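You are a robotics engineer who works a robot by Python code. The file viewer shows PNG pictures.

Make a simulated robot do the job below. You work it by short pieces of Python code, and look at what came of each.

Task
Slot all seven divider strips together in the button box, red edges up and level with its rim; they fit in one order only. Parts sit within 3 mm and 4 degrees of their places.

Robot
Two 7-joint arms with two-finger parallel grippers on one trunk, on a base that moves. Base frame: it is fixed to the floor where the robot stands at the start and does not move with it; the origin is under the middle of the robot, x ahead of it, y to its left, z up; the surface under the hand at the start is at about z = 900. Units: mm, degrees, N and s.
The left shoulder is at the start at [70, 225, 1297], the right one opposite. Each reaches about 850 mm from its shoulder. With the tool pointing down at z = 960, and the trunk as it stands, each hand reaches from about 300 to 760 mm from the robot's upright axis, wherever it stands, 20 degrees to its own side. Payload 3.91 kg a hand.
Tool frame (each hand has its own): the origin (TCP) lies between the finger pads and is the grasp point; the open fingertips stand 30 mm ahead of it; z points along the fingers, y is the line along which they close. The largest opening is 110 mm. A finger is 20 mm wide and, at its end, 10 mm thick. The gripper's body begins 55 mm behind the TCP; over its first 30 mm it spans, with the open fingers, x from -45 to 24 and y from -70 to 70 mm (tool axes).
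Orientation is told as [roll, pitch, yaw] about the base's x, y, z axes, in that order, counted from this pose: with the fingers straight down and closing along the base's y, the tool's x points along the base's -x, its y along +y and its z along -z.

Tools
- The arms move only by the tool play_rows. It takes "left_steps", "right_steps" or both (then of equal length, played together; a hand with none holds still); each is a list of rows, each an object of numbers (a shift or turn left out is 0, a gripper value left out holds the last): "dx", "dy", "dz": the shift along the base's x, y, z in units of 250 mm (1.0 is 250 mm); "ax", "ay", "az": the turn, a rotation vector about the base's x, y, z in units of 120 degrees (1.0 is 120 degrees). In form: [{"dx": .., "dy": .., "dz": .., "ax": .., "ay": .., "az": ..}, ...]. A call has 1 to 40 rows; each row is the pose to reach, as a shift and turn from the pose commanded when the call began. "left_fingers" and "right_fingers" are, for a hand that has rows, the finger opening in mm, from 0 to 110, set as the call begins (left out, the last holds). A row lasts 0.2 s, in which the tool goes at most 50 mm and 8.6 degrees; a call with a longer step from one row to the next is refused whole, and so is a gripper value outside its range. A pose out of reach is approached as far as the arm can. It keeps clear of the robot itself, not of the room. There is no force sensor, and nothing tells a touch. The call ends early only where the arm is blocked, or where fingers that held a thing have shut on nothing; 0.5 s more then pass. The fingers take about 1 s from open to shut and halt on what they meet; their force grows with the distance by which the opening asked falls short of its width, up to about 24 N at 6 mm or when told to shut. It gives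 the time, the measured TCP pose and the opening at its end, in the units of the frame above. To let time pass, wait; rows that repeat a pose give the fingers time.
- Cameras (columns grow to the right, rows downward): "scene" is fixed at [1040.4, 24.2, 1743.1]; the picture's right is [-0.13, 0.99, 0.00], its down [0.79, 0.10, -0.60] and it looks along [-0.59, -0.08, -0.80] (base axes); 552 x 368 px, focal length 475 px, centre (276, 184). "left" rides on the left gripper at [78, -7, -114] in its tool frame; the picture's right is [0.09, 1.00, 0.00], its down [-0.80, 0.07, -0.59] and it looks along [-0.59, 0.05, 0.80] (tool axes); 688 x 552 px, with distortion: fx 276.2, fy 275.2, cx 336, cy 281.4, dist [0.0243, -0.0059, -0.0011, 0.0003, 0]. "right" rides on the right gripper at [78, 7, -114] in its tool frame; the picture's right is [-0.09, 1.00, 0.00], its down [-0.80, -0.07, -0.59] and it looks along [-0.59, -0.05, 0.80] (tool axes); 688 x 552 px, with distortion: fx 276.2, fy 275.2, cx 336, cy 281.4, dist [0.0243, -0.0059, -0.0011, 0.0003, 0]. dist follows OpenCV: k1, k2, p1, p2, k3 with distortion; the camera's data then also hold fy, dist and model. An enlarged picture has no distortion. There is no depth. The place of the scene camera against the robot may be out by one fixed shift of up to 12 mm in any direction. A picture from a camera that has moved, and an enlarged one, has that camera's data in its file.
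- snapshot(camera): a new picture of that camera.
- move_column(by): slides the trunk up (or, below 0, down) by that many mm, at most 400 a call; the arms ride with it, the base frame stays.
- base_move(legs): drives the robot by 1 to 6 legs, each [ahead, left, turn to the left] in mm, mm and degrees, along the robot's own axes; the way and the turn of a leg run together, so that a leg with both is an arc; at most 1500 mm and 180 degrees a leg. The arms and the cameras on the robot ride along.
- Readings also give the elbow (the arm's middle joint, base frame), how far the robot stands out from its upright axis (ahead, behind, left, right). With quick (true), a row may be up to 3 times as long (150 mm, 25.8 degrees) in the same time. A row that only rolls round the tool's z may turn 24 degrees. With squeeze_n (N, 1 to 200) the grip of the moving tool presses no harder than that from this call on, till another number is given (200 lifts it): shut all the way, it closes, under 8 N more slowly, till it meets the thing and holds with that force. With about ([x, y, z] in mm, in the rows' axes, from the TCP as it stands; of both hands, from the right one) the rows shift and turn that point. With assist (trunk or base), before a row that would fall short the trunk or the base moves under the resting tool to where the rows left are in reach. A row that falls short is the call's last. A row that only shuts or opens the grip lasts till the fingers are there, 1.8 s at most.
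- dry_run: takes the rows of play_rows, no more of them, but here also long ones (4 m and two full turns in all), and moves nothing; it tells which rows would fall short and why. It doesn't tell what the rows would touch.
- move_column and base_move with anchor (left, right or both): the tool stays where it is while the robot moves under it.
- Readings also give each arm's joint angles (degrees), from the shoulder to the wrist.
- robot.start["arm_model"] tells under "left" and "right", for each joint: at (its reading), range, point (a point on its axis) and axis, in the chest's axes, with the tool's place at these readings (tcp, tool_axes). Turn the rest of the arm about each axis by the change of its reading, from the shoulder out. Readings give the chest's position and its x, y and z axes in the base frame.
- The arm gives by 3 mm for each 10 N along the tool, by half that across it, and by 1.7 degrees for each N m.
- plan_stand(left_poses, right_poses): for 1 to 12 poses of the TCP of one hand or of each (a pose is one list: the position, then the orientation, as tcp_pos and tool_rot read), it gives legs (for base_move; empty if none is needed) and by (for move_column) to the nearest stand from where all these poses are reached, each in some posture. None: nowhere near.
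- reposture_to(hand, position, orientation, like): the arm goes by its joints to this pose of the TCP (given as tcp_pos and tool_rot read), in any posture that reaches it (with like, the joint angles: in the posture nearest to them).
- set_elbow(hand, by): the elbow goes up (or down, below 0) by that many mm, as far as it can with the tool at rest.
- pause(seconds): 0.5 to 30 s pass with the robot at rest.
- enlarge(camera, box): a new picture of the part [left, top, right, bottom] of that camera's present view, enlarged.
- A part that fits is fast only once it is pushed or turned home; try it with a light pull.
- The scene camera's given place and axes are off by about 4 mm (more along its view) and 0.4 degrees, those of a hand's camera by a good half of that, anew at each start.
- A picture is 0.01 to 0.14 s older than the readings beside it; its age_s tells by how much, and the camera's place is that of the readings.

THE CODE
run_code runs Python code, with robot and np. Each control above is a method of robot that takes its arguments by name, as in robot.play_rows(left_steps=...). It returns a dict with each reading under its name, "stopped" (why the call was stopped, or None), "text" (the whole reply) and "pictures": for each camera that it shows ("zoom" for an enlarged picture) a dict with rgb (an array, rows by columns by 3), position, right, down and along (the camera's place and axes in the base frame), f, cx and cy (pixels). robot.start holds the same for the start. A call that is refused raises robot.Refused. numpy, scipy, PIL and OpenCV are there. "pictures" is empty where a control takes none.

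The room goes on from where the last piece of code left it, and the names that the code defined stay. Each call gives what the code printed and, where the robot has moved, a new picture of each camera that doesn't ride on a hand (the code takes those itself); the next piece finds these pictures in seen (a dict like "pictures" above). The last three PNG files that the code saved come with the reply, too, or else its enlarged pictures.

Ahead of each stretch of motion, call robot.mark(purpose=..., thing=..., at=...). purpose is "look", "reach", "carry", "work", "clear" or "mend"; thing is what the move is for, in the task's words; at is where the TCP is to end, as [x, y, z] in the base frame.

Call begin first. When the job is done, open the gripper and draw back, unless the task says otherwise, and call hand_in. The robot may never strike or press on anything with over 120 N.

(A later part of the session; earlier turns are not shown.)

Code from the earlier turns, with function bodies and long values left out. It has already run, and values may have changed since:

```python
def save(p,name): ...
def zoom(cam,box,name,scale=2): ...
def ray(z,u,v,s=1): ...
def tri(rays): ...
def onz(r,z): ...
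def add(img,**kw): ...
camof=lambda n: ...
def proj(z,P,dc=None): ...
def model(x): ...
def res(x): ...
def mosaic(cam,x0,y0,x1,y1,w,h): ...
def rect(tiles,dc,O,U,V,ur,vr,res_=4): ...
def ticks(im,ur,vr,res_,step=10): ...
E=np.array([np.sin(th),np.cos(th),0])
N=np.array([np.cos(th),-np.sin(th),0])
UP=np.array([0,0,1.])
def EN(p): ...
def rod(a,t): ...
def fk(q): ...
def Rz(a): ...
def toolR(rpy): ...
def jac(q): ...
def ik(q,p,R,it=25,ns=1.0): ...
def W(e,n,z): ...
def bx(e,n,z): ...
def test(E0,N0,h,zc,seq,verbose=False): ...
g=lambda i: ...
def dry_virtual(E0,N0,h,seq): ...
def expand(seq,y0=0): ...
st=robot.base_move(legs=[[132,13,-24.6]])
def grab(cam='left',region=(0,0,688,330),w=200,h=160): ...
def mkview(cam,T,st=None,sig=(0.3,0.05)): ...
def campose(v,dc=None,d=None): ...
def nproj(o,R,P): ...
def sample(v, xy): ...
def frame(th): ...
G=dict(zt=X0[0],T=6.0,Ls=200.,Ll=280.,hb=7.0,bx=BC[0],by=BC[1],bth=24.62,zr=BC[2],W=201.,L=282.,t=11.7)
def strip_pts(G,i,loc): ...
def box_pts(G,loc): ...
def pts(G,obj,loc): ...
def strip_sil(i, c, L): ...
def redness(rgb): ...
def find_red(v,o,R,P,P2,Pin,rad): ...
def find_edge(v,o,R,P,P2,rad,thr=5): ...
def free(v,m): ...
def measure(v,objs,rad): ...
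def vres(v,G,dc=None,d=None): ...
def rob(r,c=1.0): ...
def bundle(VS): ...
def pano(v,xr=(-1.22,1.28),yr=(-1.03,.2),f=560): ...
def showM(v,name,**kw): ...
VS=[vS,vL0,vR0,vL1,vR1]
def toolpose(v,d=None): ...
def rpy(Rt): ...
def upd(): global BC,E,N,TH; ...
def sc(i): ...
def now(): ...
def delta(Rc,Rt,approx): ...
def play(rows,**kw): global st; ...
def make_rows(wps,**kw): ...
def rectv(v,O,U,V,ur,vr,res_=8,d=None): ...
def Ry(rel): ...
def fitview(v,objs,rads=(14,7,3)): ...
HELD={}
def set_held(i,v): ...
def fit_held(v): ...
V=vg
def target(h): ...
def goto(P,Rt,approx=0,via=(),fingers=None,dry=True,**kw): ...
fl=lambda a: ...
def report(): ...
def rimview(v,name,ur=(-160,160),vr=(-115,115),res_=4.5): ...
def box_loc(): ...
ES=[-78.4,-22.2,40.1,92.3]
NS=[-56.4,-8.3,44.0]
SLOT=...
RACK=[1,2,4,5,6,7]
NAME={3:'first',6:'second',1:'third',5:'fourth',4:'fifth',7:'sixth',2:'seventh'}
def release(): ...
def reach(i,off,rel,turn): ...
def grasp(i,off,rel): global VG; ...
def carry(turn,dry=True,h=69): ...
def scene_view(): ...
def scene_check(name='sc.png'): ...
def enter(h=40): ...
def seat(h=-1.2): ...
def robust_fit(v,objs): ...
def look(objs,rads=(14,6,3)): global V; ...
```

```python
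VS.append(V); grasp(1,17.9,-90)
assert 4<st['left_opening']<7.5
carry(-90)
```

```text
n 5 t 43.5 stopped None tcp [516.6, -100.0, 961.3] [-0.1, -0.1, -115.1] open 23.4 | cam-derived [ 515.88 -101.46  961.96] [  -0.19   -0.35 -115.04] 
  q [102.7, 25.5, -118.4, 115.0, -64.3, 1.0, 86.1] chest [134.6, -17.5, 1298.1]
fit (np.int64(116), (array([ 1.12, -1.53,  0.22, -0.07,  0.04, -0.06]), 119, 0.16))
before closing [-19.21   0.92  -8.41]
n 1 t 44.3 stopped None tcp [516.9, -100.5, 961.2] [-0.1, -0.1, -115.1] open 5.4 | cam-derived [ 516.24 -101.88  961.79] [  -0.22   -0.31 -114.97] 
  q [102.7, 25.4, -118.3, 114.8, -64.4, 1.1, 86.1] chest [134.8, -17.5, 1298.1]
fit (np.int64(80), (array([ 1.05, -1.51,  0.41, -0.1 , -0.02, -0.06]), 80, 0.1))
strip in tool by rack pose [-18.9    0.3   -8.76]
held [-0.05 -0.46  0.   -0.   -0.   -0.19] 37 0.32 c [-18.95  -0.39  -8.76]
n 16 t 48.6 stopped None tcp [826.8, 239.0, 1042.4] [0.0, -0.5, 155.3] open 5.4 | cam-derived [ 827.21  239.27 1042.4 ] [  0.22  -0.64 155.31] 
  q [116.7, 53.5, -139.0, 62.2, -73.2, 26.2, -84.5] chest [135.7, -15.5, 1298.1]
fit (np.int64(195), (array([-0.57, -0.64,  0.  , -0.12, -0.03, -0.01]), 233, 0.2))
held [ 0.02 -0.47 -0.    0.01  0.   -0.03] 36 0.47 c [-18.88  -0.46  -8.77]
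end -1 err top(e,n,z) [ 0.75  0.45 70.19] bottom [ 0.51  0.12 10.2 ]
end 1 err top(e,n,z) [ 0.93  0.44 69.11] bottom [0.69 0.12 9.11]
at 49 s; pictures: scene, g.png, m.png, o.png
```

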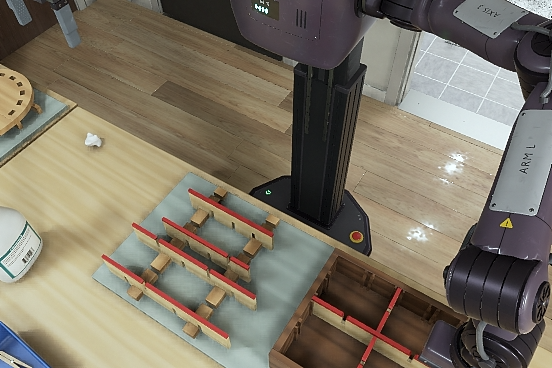

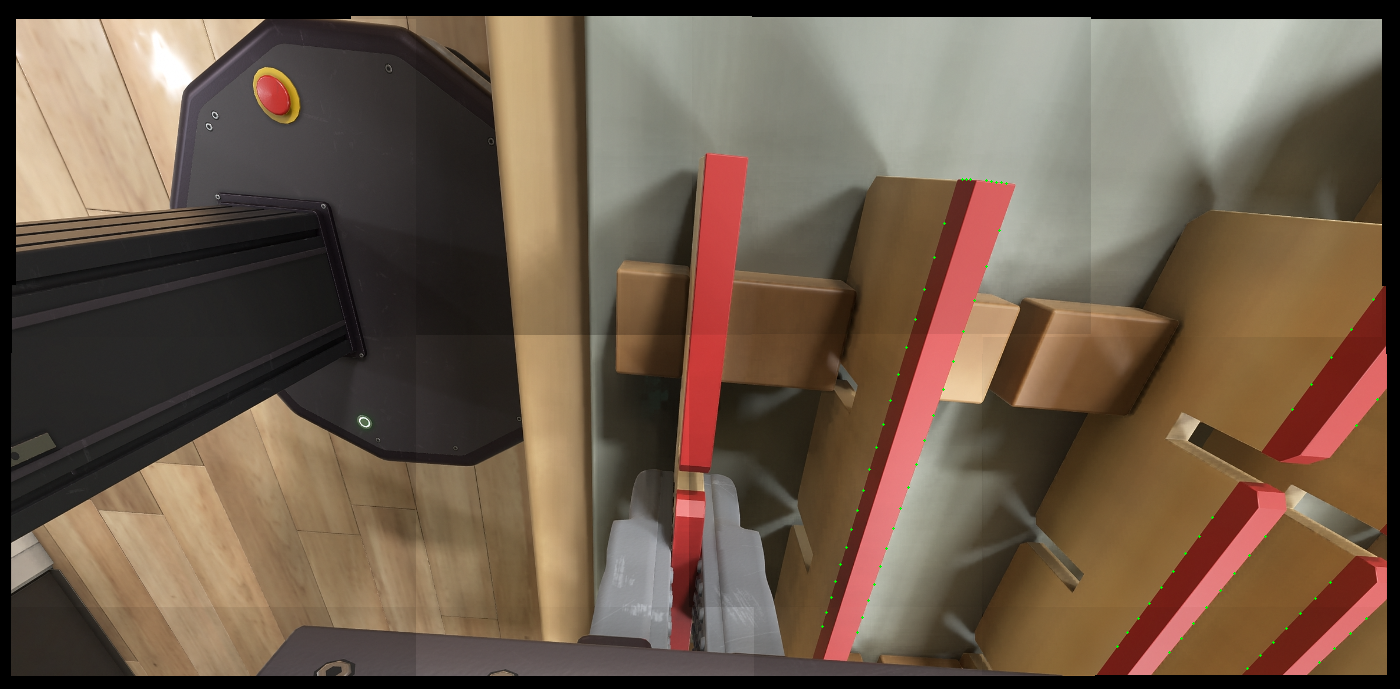

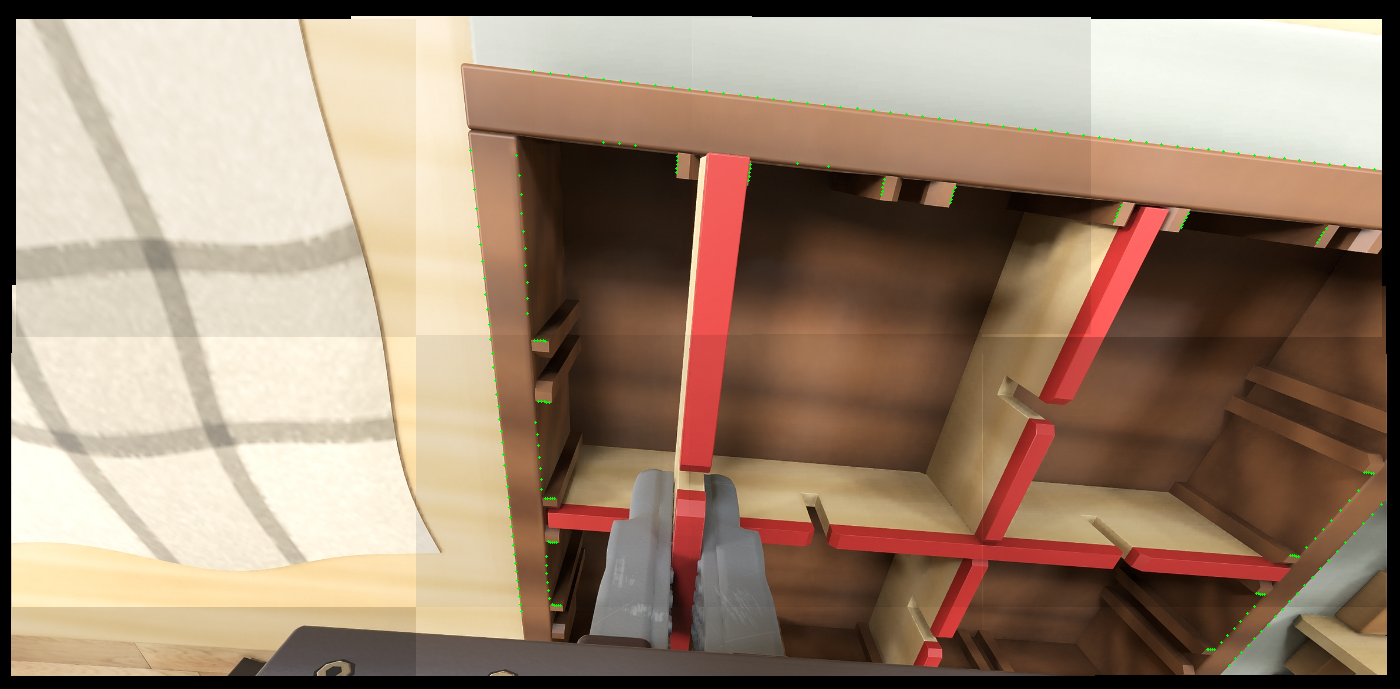

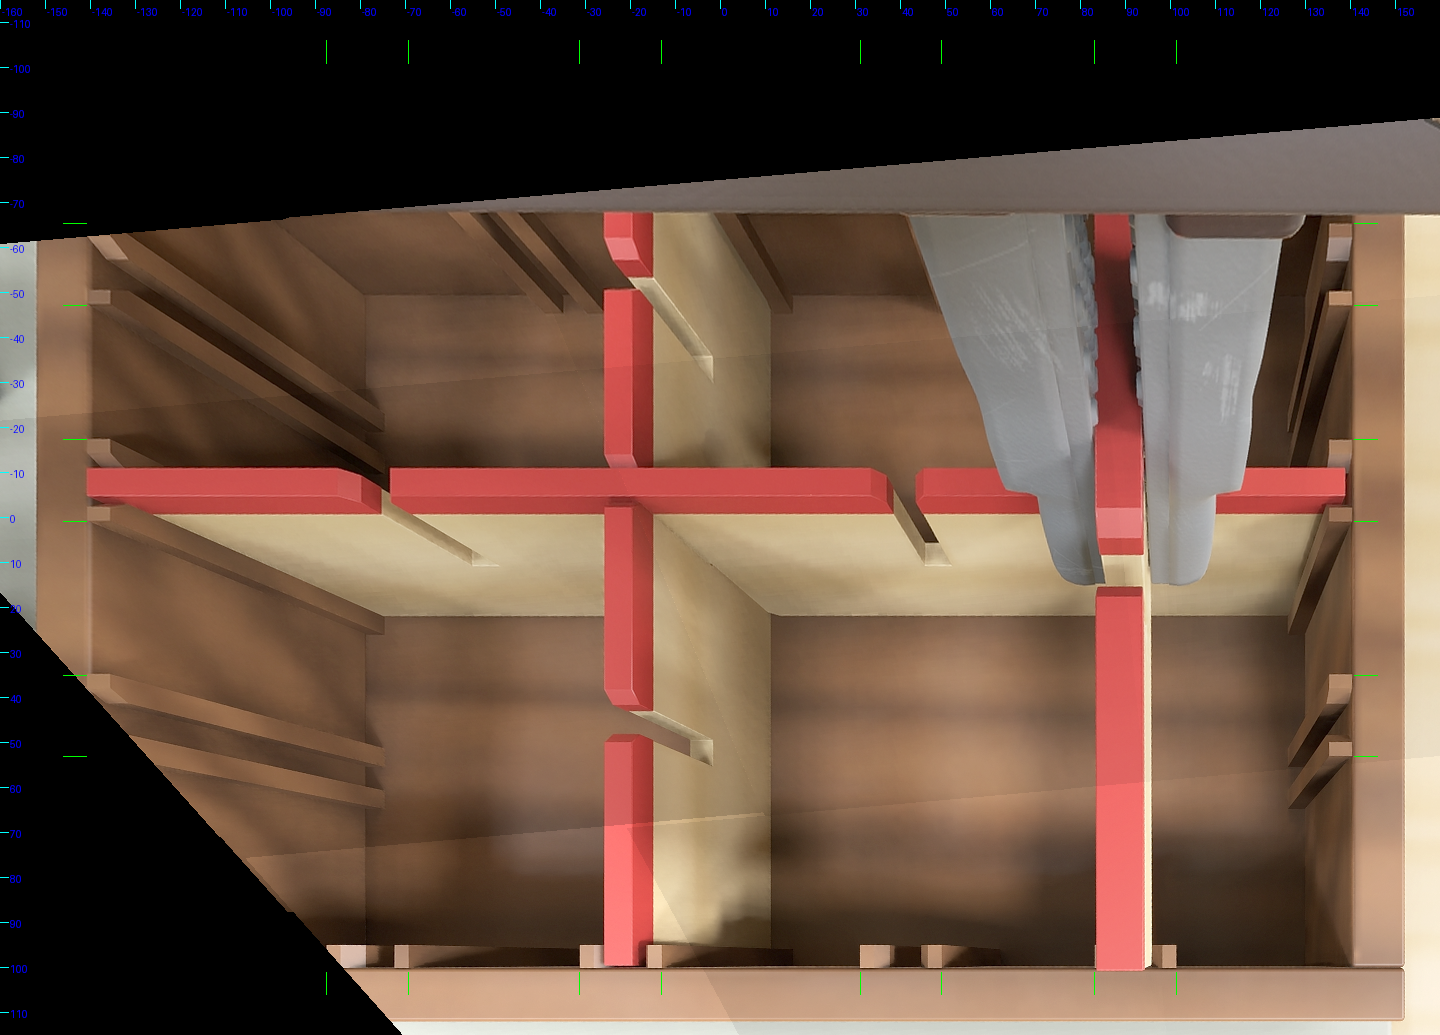

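```python
VS.append(V)
SLOT[1]=(ES[3]-0.4,0,lambda:N)
def errs():
    p,Rt=V['pose']; c=p+Rt@HELD['c']; F=Rt@HELD['F']; e0,n0,d=SLOT[HELD['i']]; L=G['Ls'] if HELD['i']<5 else G['Ll']; d=d()
    return np.array([frame(TH).T@(c+s*L/2*F[:,0]-bx(e0,n0,0)-s*L/2*d) for s in(-1,1)])
def slip():
    a,_=pano(VG,xr=(-.1,.22),yr=(-.98,.05),f=900);b,_=pano(V,xr=(-.1,.22),yr=(-.98,.05),f=900)
    m=lambda x:(redness(x.astype(float))/(x[...,0]+10.))>.22
    ma,mb=m(a),m(b); return float((ma&~mb).sum()/ma.sum())
def insert():
    enter(); e=errs(); s=slip(); print('slip',s)
    if np.abs(e[:,:2]).max()<1.5 and np.abs(e[:,2]-40).max()<2 and s<0.08:
        seat(); print('slip',slip())
    else: print('HOLD')
insert(); rimview(V,'o.png')
```

```text
n 6 t 50.1 stopped None tcp [826.4, 237.1, 1012.2] [0.0, -0.1, 155.2] open 5.4 | cam-derived [ 826.32  239.46 1012.25] [ -0.04  -0.12 155.42] 
  q [110.7, 55.5, -133.1, 62.1, -72.0, 22.0, -84.5] chest [135.4, -15.6, 1296.6]
fit (np.int64(158), (array([ 0.35, -0.35, -0.37, -0.01, -0.01, -0.09]), 178, 0.16))
held [ 0.04 -0.46 -0.01  0.01  0.    0.08] 36 0.47 c [-18.86  -0.48  -8.77]
end -1 err top(e,n,z) [ 0.16 -0.63 39.8 ] bottom [  0.15  -0.51 -20.2 ]
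end 1 err top(e,n,z) [ 0.08 -0.63 40.17] bottom [  0.07  -0.52 -19.83]
slip 0.03668104644415853
n 7 t 51.8 stopped None tcp [825.7, 237.7, 972.1] [0.0, -0.2, 155.2] open 5.4 | cam-derived [827.06 239.03 972.11] [ -0.05  -0.16 155.4 ] 
  q [103.1, 55.2, -129.2, 59.9, -68.6, 20.3, -84.3] chest [135.1, -15.2, 1296.5]
fit (np.int64(106), (array([ 0.37,  0.1 , -0.11, -0.04, -0.06, -0.14]), 116, 0.29))
held [-0.03 -0.44 -0.01  0.01  0.    0.1 ] 33 0.63 c [-18.93  -0.47  -8.77]
end -1 err top(e,n,z) [-0.03 -0.3  -0.31] bottom [ -0.1   -0.19 -60.31]
end 1 err top(e,n,z) [-0.26 -0.3   0.04] bottom [ -0.33  -0.19 -59.96]
slip 0.03572239461136759
at 52 s; pictures: scene, m.png, o.png
```

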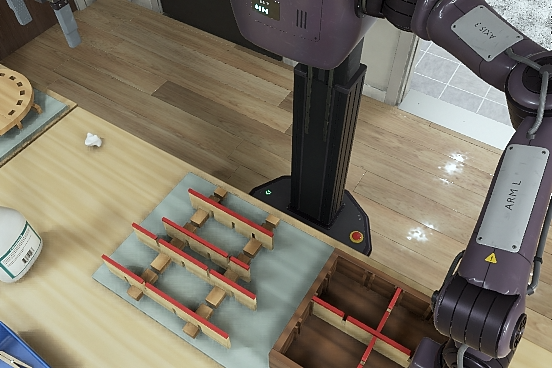

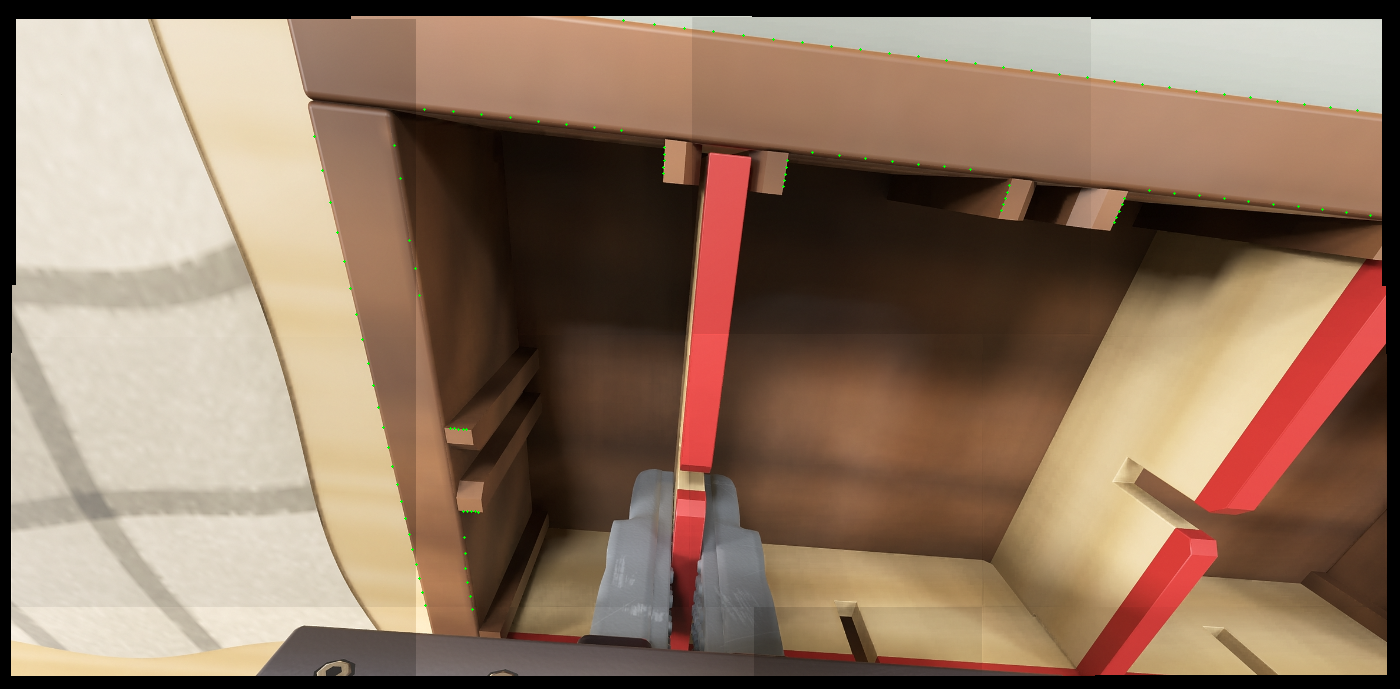

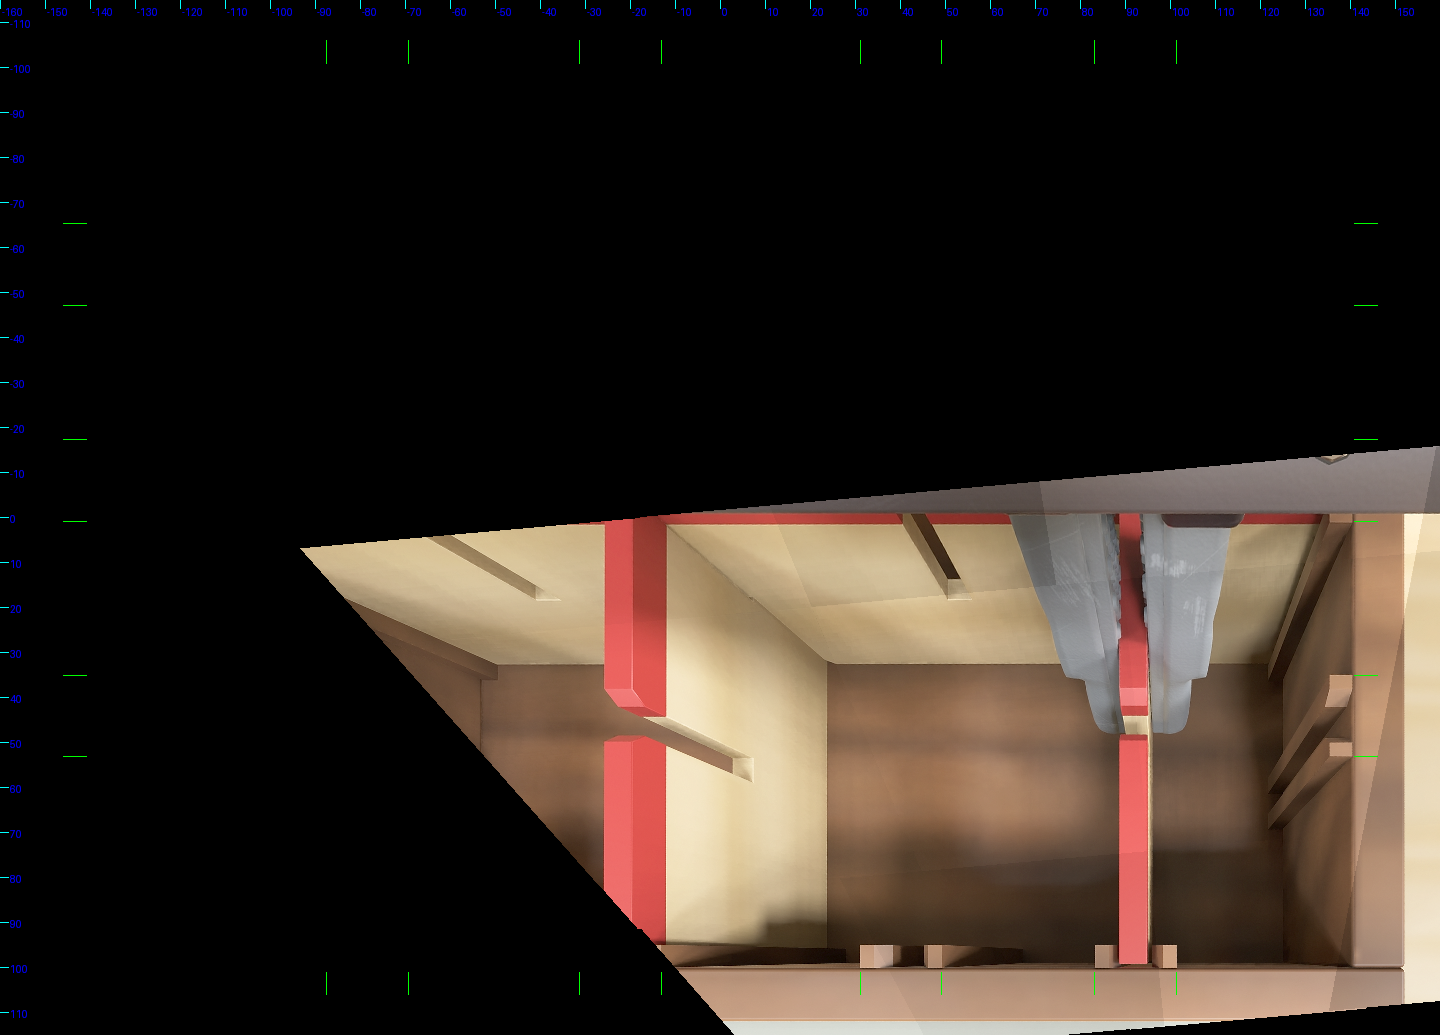

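```python
release(); reach(5,7,-270,-90); zoom('scene',[265,208,505,368],'b4')
```

```text
n 1 t 52.7 stopped None tcp [824.7, 237.3, 970.3] [0.0, -0.2, 155.2] open 24.7 | cam-derived [825.97 236.5  970.23] [ -0.02  -0.24 155.44] 
  q [103.0, 55.3, -129.1, 60.1, -68.4, 20.2, -84.1] chest [135.0, -15.5, 1296.4]
n 16 t 56.9 stopped None tcp [658.0, -179.8, 1015.8] [0.2, -0.1, 65.3] open 24.7 | cam-derived [ 659.2  -178.92 1016.82] [ 0.3  -0.14 65.4 ] 
  q [107.0, 12.5, -120.2, 78.3, -67.1, 21.5, -114.5] chest [135.5, -18.2, 1296.4]
fit (np.int64(246), (array([ 0.23, -1.08,  1.11, -0.09,  0.07, -0.02]), 246, 0.12))
strip in tool [ 7.03  0.46 45.9 ] [ 0.25 -0.05 65.34]
b4 {'f': 1093.3, 'cx': 25.3, 'cy': -55.2} (368, 552, 3)
at 57 s; pictures: scene, m.png, b4.png
```

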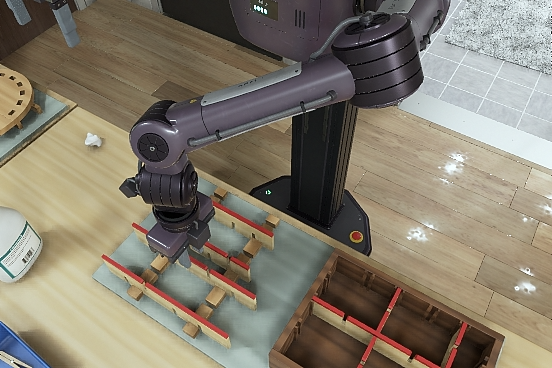

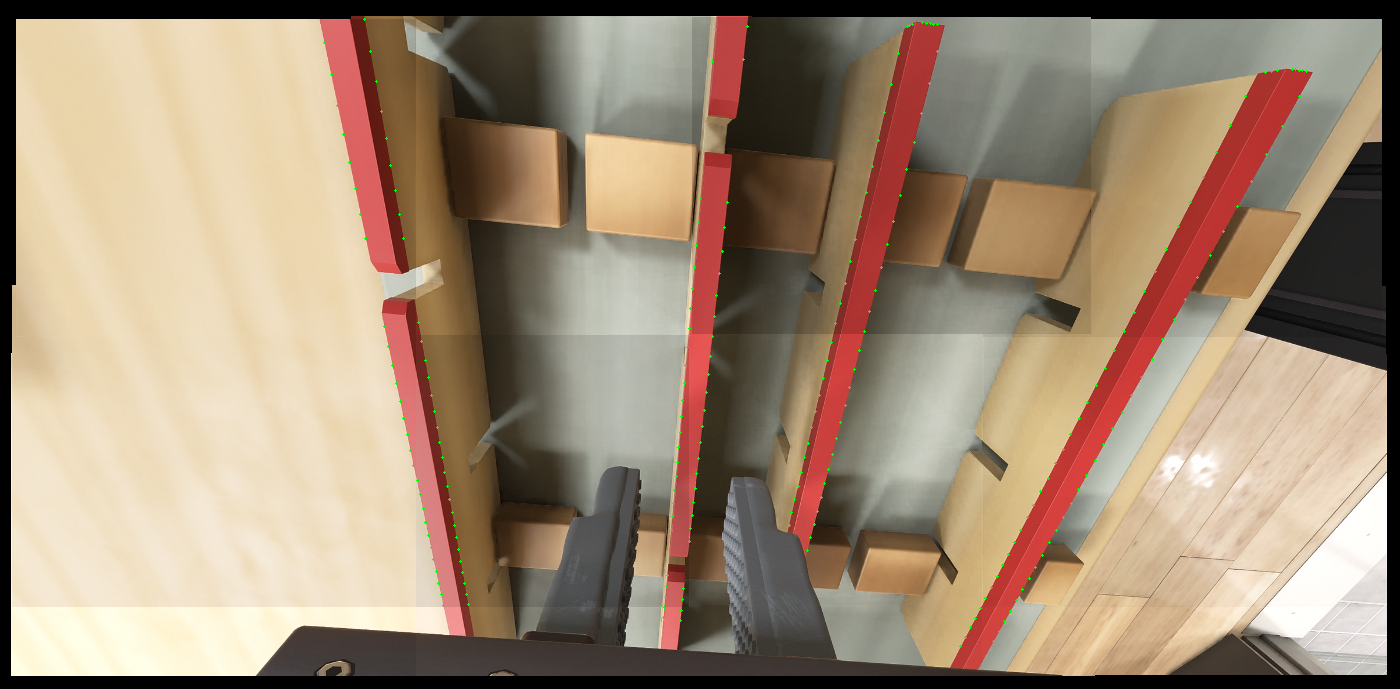

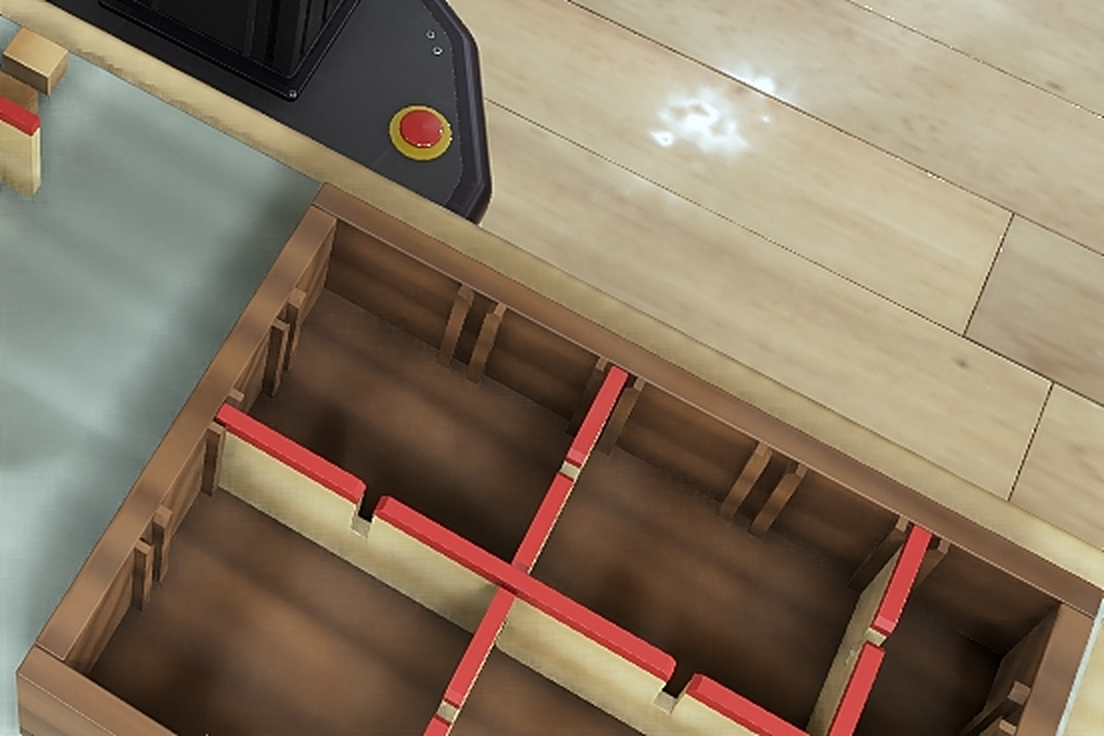

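```python
NOTCH={1:[NS[0],NS[2]],2:[],3:[-a for a in NS],4:[-NS[0]],5:[ES[0],ES[2]],6:[-ES[0],-ES[2],-ES[3]],7:[-ES[2]]}
_ss=strip_sil
def strip_sil(i,c,L):
    A=[list(a) for a in _ss(i,c,L)]; h=(G['Ls'] if i<5 else G['Ll'])/2
    for k in NOTCH[i]:
        for s in(1,-1):
            x,z=min([(k+s*5.95,0),(k+s*3.45,-2.5),(k+s*3.45,-7)],key=lambda q:s*(q[0]-c[0])/(c[2]-q[1]))
            if abs(x-c[0])/c[2]>0.9: continue
            for u in(-.5,-.25,0,.25,.5):
                A[0].append([x/h,u,z/G['hb']]);A[1].append([0,.01,0]);A[2].append([(x+s*8)/h,u,z/G['hb']])
    return [np.array(a,float) for a in A]
look(RACK); VS.append(V); grasp(5,7,-270)
assert 4<st['left_opening']<7.5
SLOT[5]=(-0.3,NS[2]+0.1,lambda:E)
carry(0); scene_check()
```

```text
fit (np.int64(258), (array([ 0.25, -1.11,  1.09, -0.09,  0.07, -0.02]), 273, 0.13))
n 5 t 58.2 stopped None tcp [657.4, -179.5, 961.9] [-0.3, 0.1, 65.3] open 24.7 | cam-derived [ 657.82 -180.45  960.82] [-0.27 -0.04 65.41] 
  q [101.1, 11.4, -122.3, 76.3, -62.6, 17.0, -114.1] chest [135.5, -18.2, 1296.4]
fit (np.int64(158), (array([ 0.69,  0.48, -0.23, -0.07,  0.04, -0.05]), 163, 0.11))
before closing [ 5.47 -0.55 -8.06]
n 1 t 59.2 stopped None tcp [656.9, -179.2, 962.3] [-0.3, 0.0, 64.9] open 5.3 | cam-derived [ 657.89 -180.29  962.42] [-0.22  0.04 64.93] 
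  q [101.2, 11.4, -122.3, 76.5, -62.6, 17.0, -114.5] chest [135.5, -18.3, 1296.4]
fit (np.int64(121), (array([ 1.29, -0.62,  0.76,  0.05,  0.04, -0.01]), 126, 0.09))
strip in tool by rack pose [ 5.53 -1.18 -7.76]
held [-0.29 -0.47  0.    0.   -0.01 -0.19] 42 0.36 c [ 5.25 -0.49 -7.75]
n 14 t 63.2 stopped None tcp [812.5, 150.1, 1042.4] [-0.3, 0.1, 65.3] open 5.3 | cam-derived [ 813.22  150.36 1041.97] [-0.15  0.16 65.35] 
  q [117.9, 48.1, -138.4, 71.9, -69.3, 25.4, -159.5] chest [136.4, -15.8, 1297.8]
fit (np.int64(182), (array([0.39, 0.82, 0.02, 0.08, 0.1 , 0.04]), 200, 0.26))
held [-0.31 -0.44  0.    0.   -0.   -0.09] 42 0.31 c [ 5.23 -0.45 -7.75]
end -1 err top(e,n,z) [ 1.36 -0.62 69.35] bottom [ 1.28 -0.37  9.35]
end 1 err top(e,n,z) [ 1.36 -1.18 68.98] bottom [ 1.28 -0.93  8.98]
at 63 s; pictures: scene, m.png, o.png, sc.png
```

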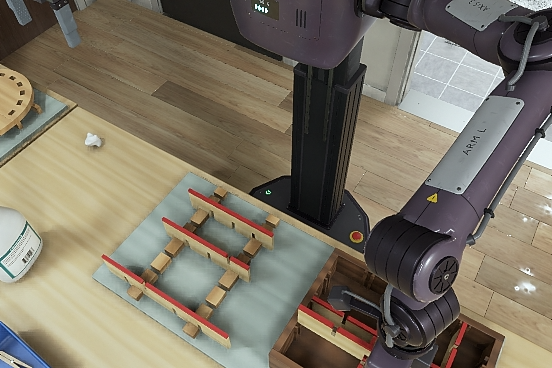

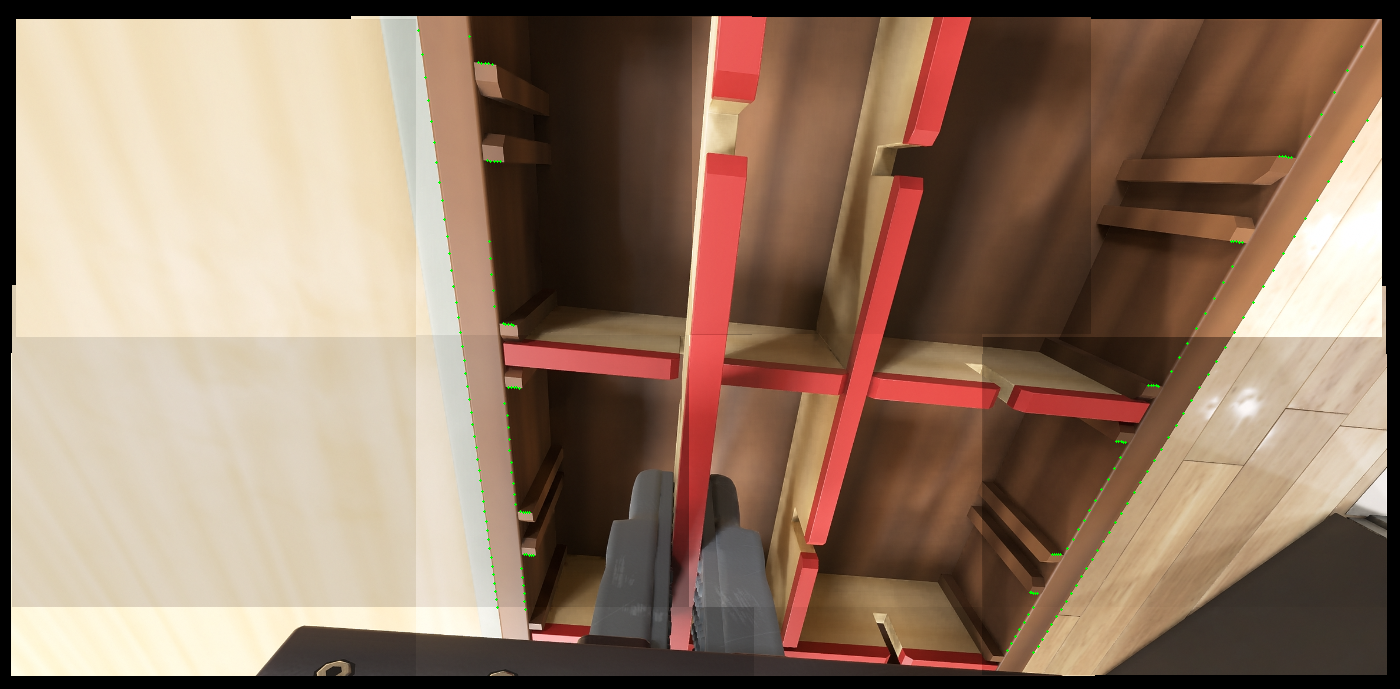

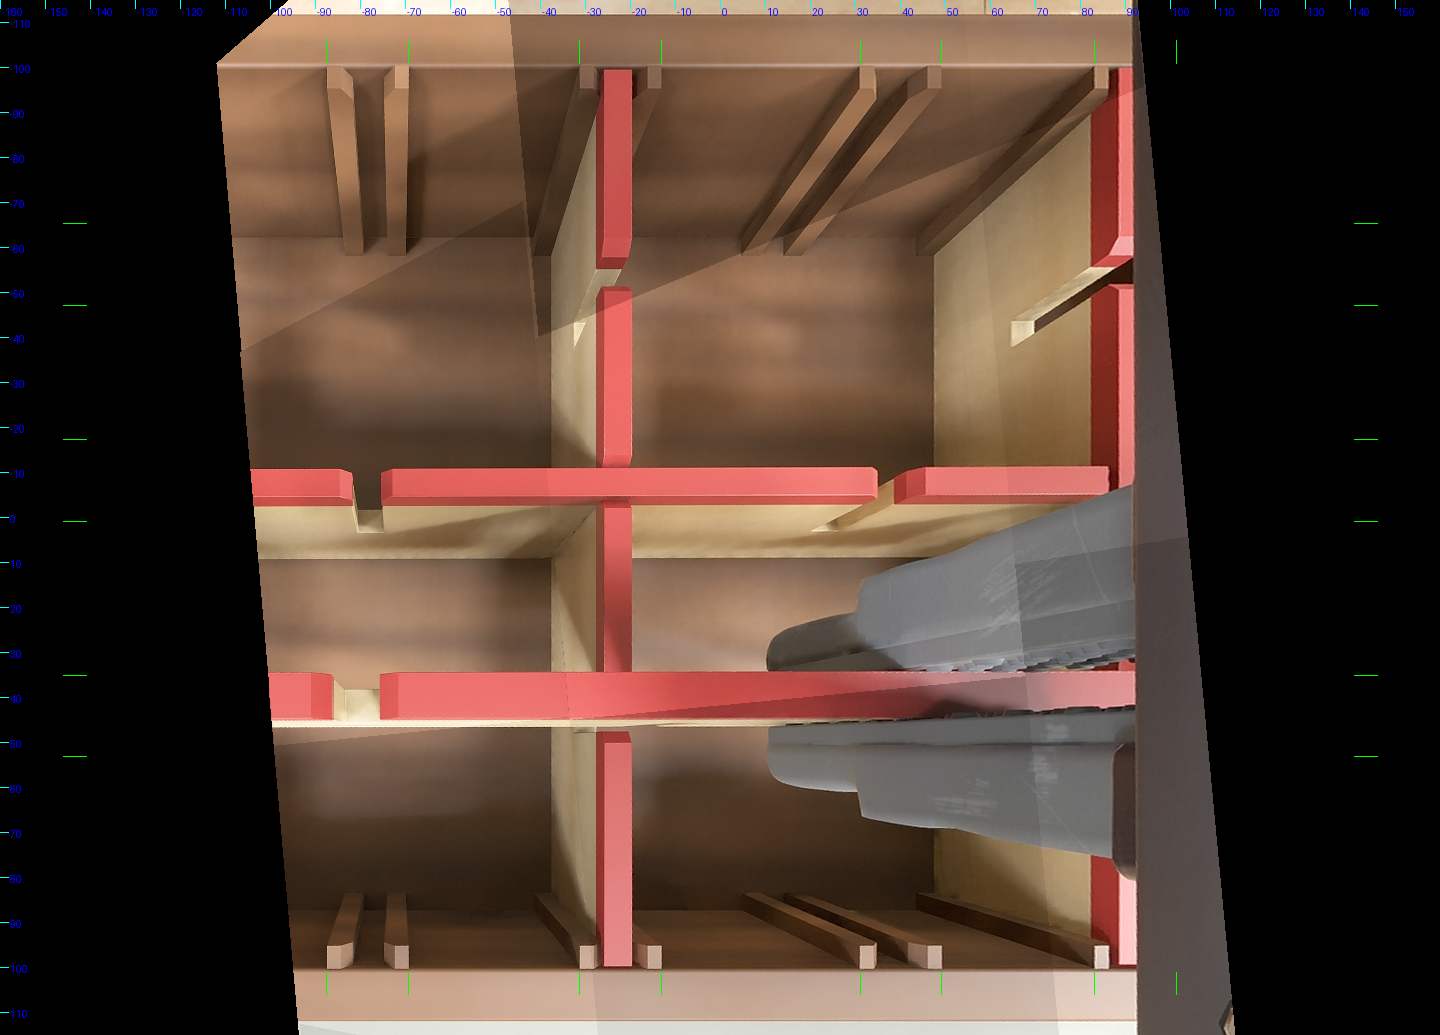

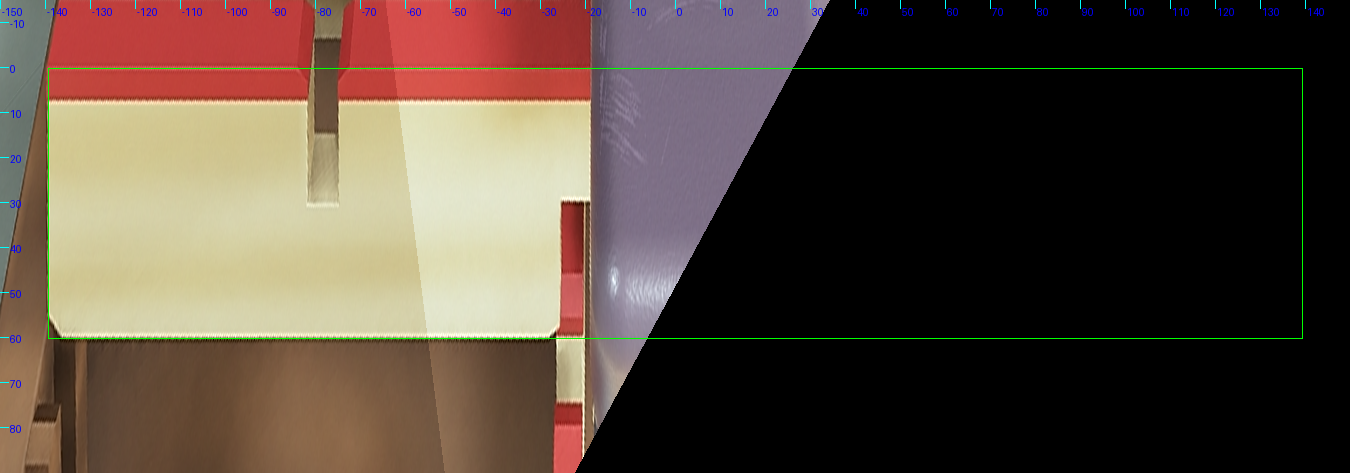

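```python
VS.append(V); insert(); scene_check()
```

```text
n 6 t 64.8 stopped None tcp [814.3, 148.3, 1013.9] [0.2, 0.2, 65.3] open 5.3 | cam-derived [ 814.78  150.12 1013.8 ] [ 0.28  0.1  65.37] 
  q [112.2, 48.2, -134.7, 69.8, -68.5, 23.2, -160.1] chest [136.0, -16.7, 1297.3]
fit (np.int64(132), (array([ 0.48, -0.43, -0.4 , -0.05,  0.09, -0.02]), 148, 0.25))
held [-0.37 -0.44 -0.    0.01 -0.01  0.04] 41 0.47 c [ 5.16 -0.44 -7.76]
end -1 err top(e,n,z) [ 0.36  0.58 40.8 ] bottom [  0.2    0.37 -19.2 ]
end 1 err top(e,n,z) [ 0.35  0.79 40.05] bottom [  0.19   0.58 -19.94]
slip 0.03605856491751704
n 7 t 66.3 stopped None tcp [813.3, 148.2, 972.9] [-0.1, -0.3, 65.3] open 5.3 | cam-derived [814.04 149.8  973.72] [-0.   -0.38 65.25] 
  q [105.2, 48.8, -130.7, 68.3, -66.0, 19.4, -160.2] chest [136.2, -17.1, 1297.7]
fit (np.int64(60), (array([ 0.03,  0.25, -0.95, -0.11, -0.03,  0.04]), 83, 0.21))
held [-0.36 -0.45 -0.    0.01 -0.01  0.05] 40 0.47 c [ 5.17 -0.45 -7.76]
end -1 err top(e,n,z) [-0.2   0.14  0.43] bottom [  0.08   0.16 -59.57]
end 1 err top(e,n,z) [-0.2   0.38  1.7 ] bottom [  0.08   0.4  -58.3 ]
slip 0.027830436010164158
at 66 s; pictures: scene, m.png, sc.png
```

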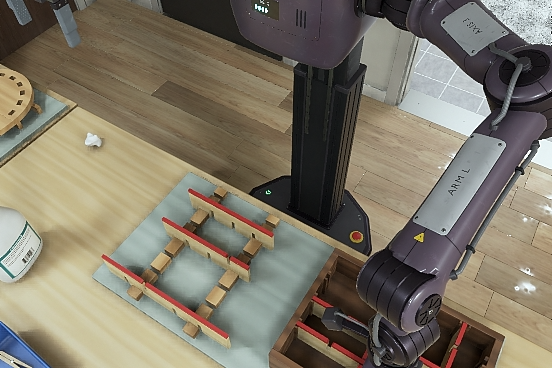

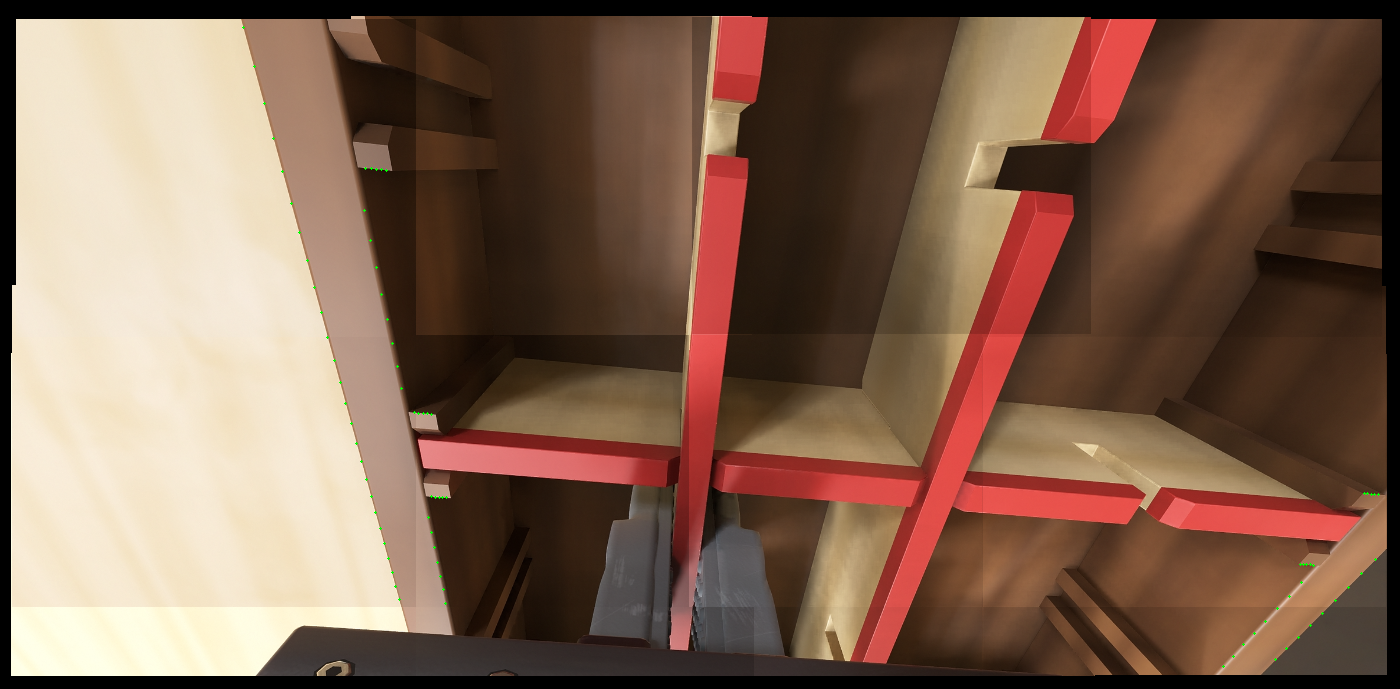

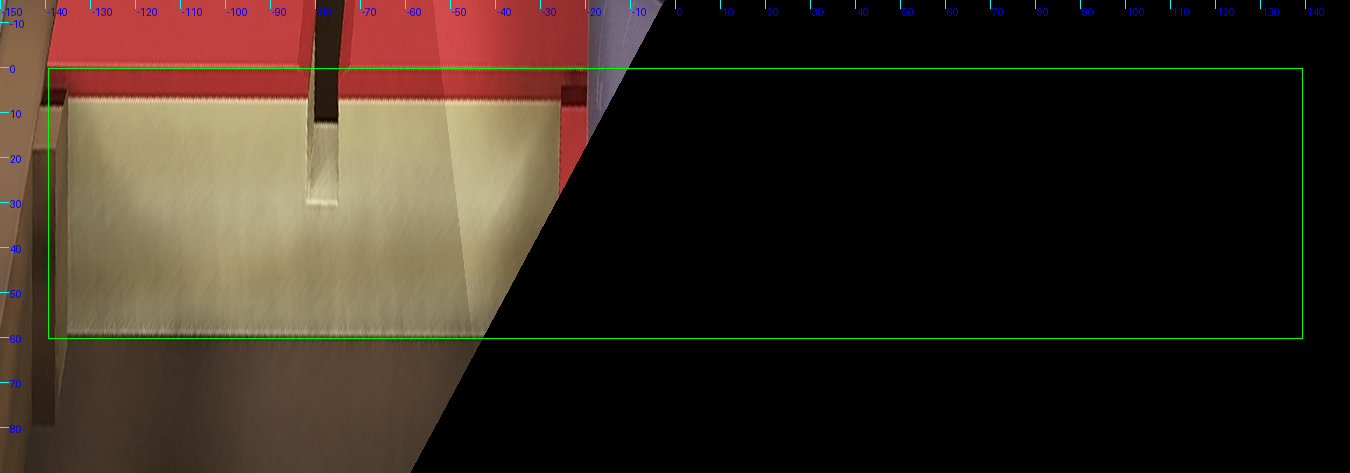

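```python
def press(d=2):
    robot.mark(purpose='work',thing=NAME[HELD['i']]+' divider strip',at=fl(target(0)[0]))
    play([dict(dz=-d/500),dict(dz=-d/250)]); look(['box']); fit_held(V); report()
press(); assert errs()[:,2].mean()<0.8
release(); reach(4,-17.9,-270,0); zoom('scene',[265,208,505,368],'b4')
```

```text
n 2 t 67.0 stopped None tcp [811.8, 148.9, 974.3] [-0.2, -0.3, 65.4] open 5.3 | cam-derived [813.46 149.51 973.95] [-0.07 -0.41 65.26] 
  q [105.0, 48.7, -130.6, 68.1, -65.9, 19.3, -160.1] chest [135.5, -16.6, 1295.9]
fit (np.int64(60), (array([-0.07, -0.49, -0.  ,  0.01,  0.02,  0.05]), 82, 0.22))
held [-0.35 -0.44 -0.    0.01 -0.    0.04] 40 0.48 c [ 5.18 -0.43 -7.76]
end -1 err top(e,n,z) [-0.51 -0.09 -0.76] bottom [ -0.08   0.04 -60.76]
end 1 err top(e,n,z) [-0.52  0.18  1.25] bottom [ -0.08   0.31 -58.75]
n 1 t 68.0 stopped None tcp [813.9, 147.9, 971.1] [0.2, 0.0, 65.2] open 23.4 | cam-derived [814.82 147.78 971.13] [ 0.27 -0.15 65.19] 
  q [104.6, 48.6, -130.6, 67.9, -65.7, 19.7, -160.3] chest [136.0, -17.0, 1297.4]
n 14 t 71.9 stopped None tcp [611.1, -184.7, 1014.2] [-0.1, 0.3, 65.3] open 23.4 | cam-derived [ 610.36 -183.52 1013.37] [-0.11  0.16 65.35] 
  q [104.9, 14.3, -114.1, 86.9, -70.1, 15.2, -108.0] chest [135.6, -18.6, 1296.7]
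fit (np.int64(190), (array([-0.8 , -0.14, -0.95,  0.03, -0.01, -0.09]), 196, 0.11))
strip in tool [-17.87  -0.87  44.78] [-0.05  0.14 65.29]
b4 {'f': 1093.3, 'cx': 25.3, 'cy': -55.2} (368, 552, 3)
at 72 s; pictures: scene, m.png, b4.png
```

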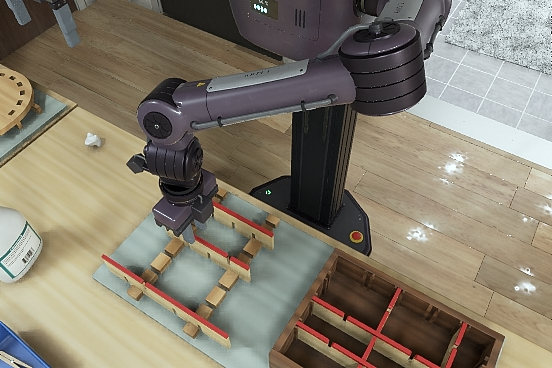

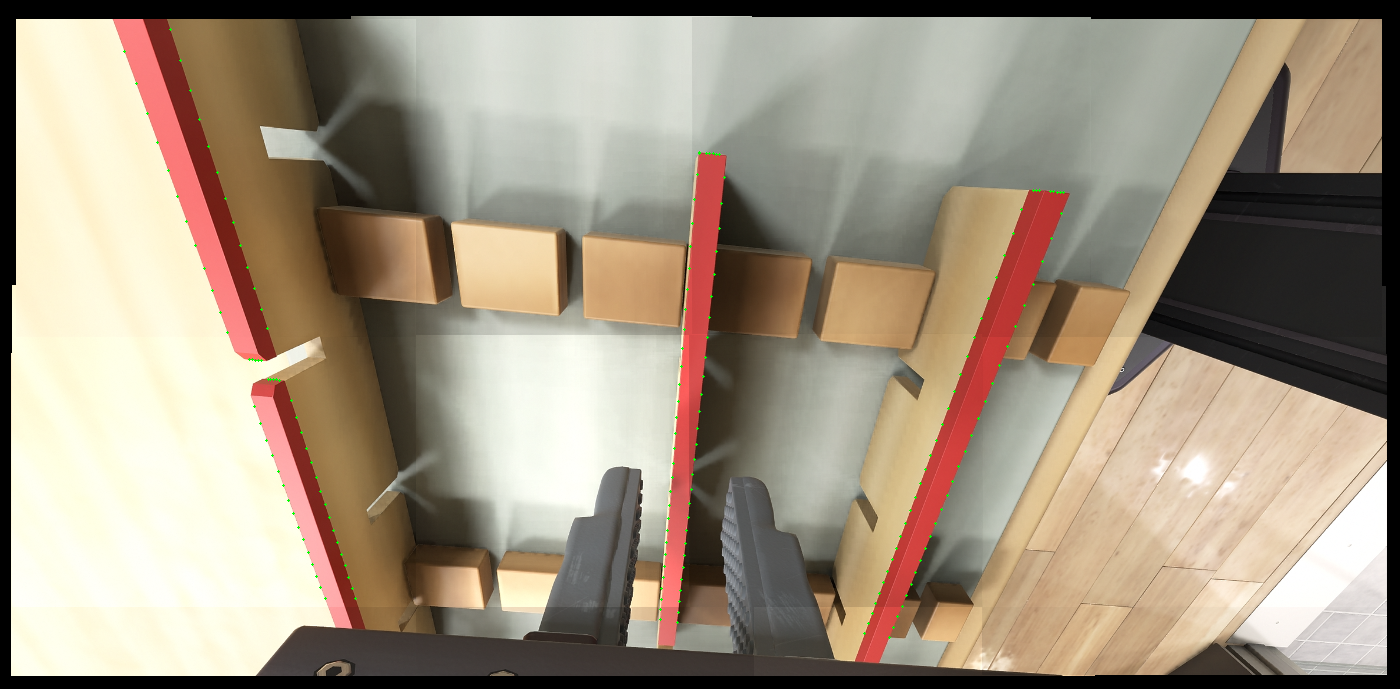

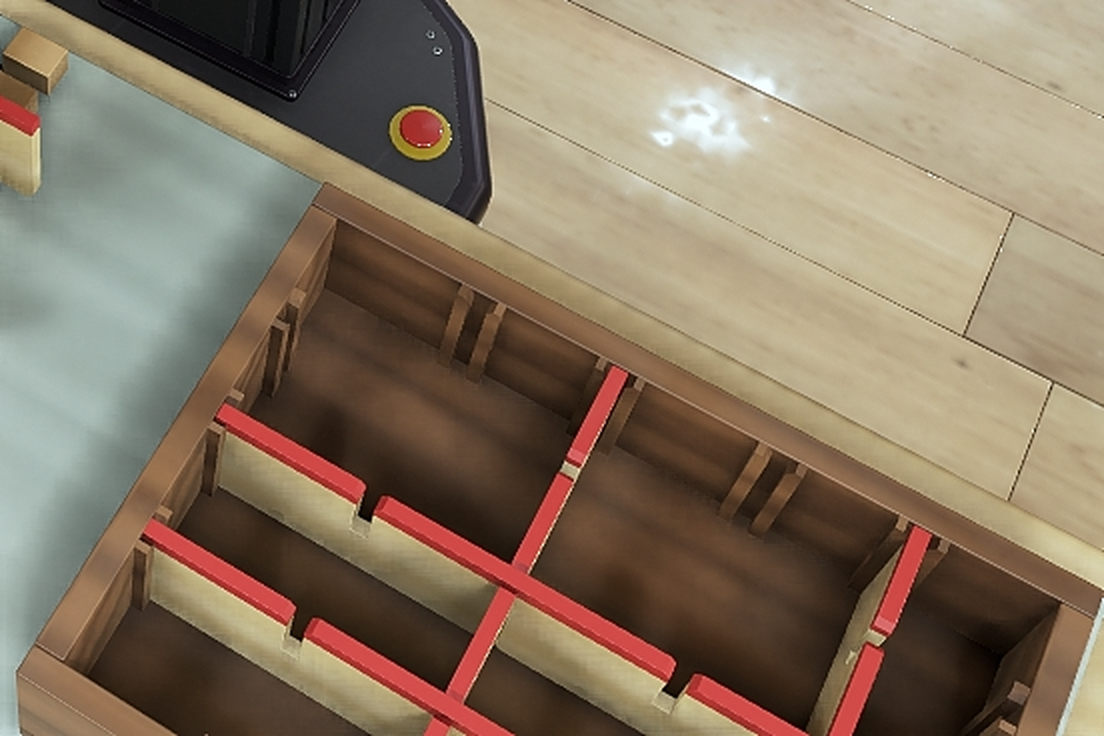

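```python
def grasp(i,off,rel):
    global VG
    Rt=Ry(rel); goto(sc(i)+off*E-8*UP+0.5*Rt[:,1],Rt,vmax=25,acc=2,dec=2.5)
    look(RACK); p,Rt=V['pose']; c=Rt.T@(sc(i)-p); print('before closing',c,rpy(Rt)); VS.append(V); V0=V
    assert abs(c[1]+.5)<2
    play([dict(dz=0)],left_fingers=0)
    look(RACK); RACK.remove(i); VG=V; print(rpy(V['pose'][1]))
    set_held(i,dict(V0,T=V['T'])); print('after closing',V['pose'][1].T@(sc(i)-V['pose'][0])); showM(V,'g.png')
VS.append(V); grasp(4,-17.9,-270)
assert 4<st['left_opening']<7.5
SLOT[4]=(ES[0]-0.3,0,lambda:-N)
carry(90)
```

```text
n 5 t 73.2 stopped None tcp [611.9, -186.8, 960.8] [0.0, 0.3, 65.3] open 23.4 | cam-derived [ 613.07 -186.86  959.67] [-0.04  0.09 65.28] 
  q [99.1, 12.5, -117.1, 83.3, -65.7, 11.5, -109.0] chest [135.7, -18.9, 1296.7]
fit (np.int64(114), (array([ 0.6 ,  0.78,  0.31, -0.  , -0.03, -0.02]), 122, 0.13))
before closing [-18.36   1.4   -9.41] [-0.01  0.09 65.29]
n 1 t 74.0 stopped None tcp [611.9, -186.0, 961.1] [0.0, 0.2, 65.3] open 5.2 | cam-derived [ 612.98 -185.72  960.32] [ 0.06  0.06 65.31] 
  q [99.1, 12.5, -117.0, 83.5, -65.8, 11.5, -109.0] chest [135.6, -18.8, 1296.7]
fit (np.int64(97), (array([ 3.1 , -0.33,  0.29, -0.03,  0.49,  0.22]), 115, 0.42))
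[-0.47  0.05 65.19]
strip in tool by rack pose [-18.36   1.4   -9.41]
held [ 0.07 -0.51  0.01 -0.01 -0.    0.05] 42 0.23 c [-18.29  -0.53  -9.4 ]
after closing [-18.43  -0.33  -9.42]
n 16 t 78.2 stopped None tcp [757.2, 81.9, 1041.9] [0.7, 0.3, 155.3] open 5.2 | cam-derived [ 758.32   83.32 1041.6 ] [  0.68   0.14 155.36] 
  q [113.6, 51.4, -123.6, 86.2, -75.5, 15.8, -57.7] chest [136.9, -17.7, 1297.9]
fit (np.int64(175), (array([ 1.45,  1.02,  0.36, -0.08, -0.02, -0.02]), 192, 0.2))
held [ 0.1  -0.51 -0.    0.01  0.    0.09] 41 0.24 c [-18.25  -0.54  -9.41]
end -1 err top(e,n,z) [-0.66  2.1  70.24] bottom [-1.4   2.23 10.24]
end 1 err top(e,n,z) [-0.53  2.1  69.8 ] bottom [-1.26  2.23  9.8 ]
at 78 s; pictures: scene, g.png, m.png, o.png
```

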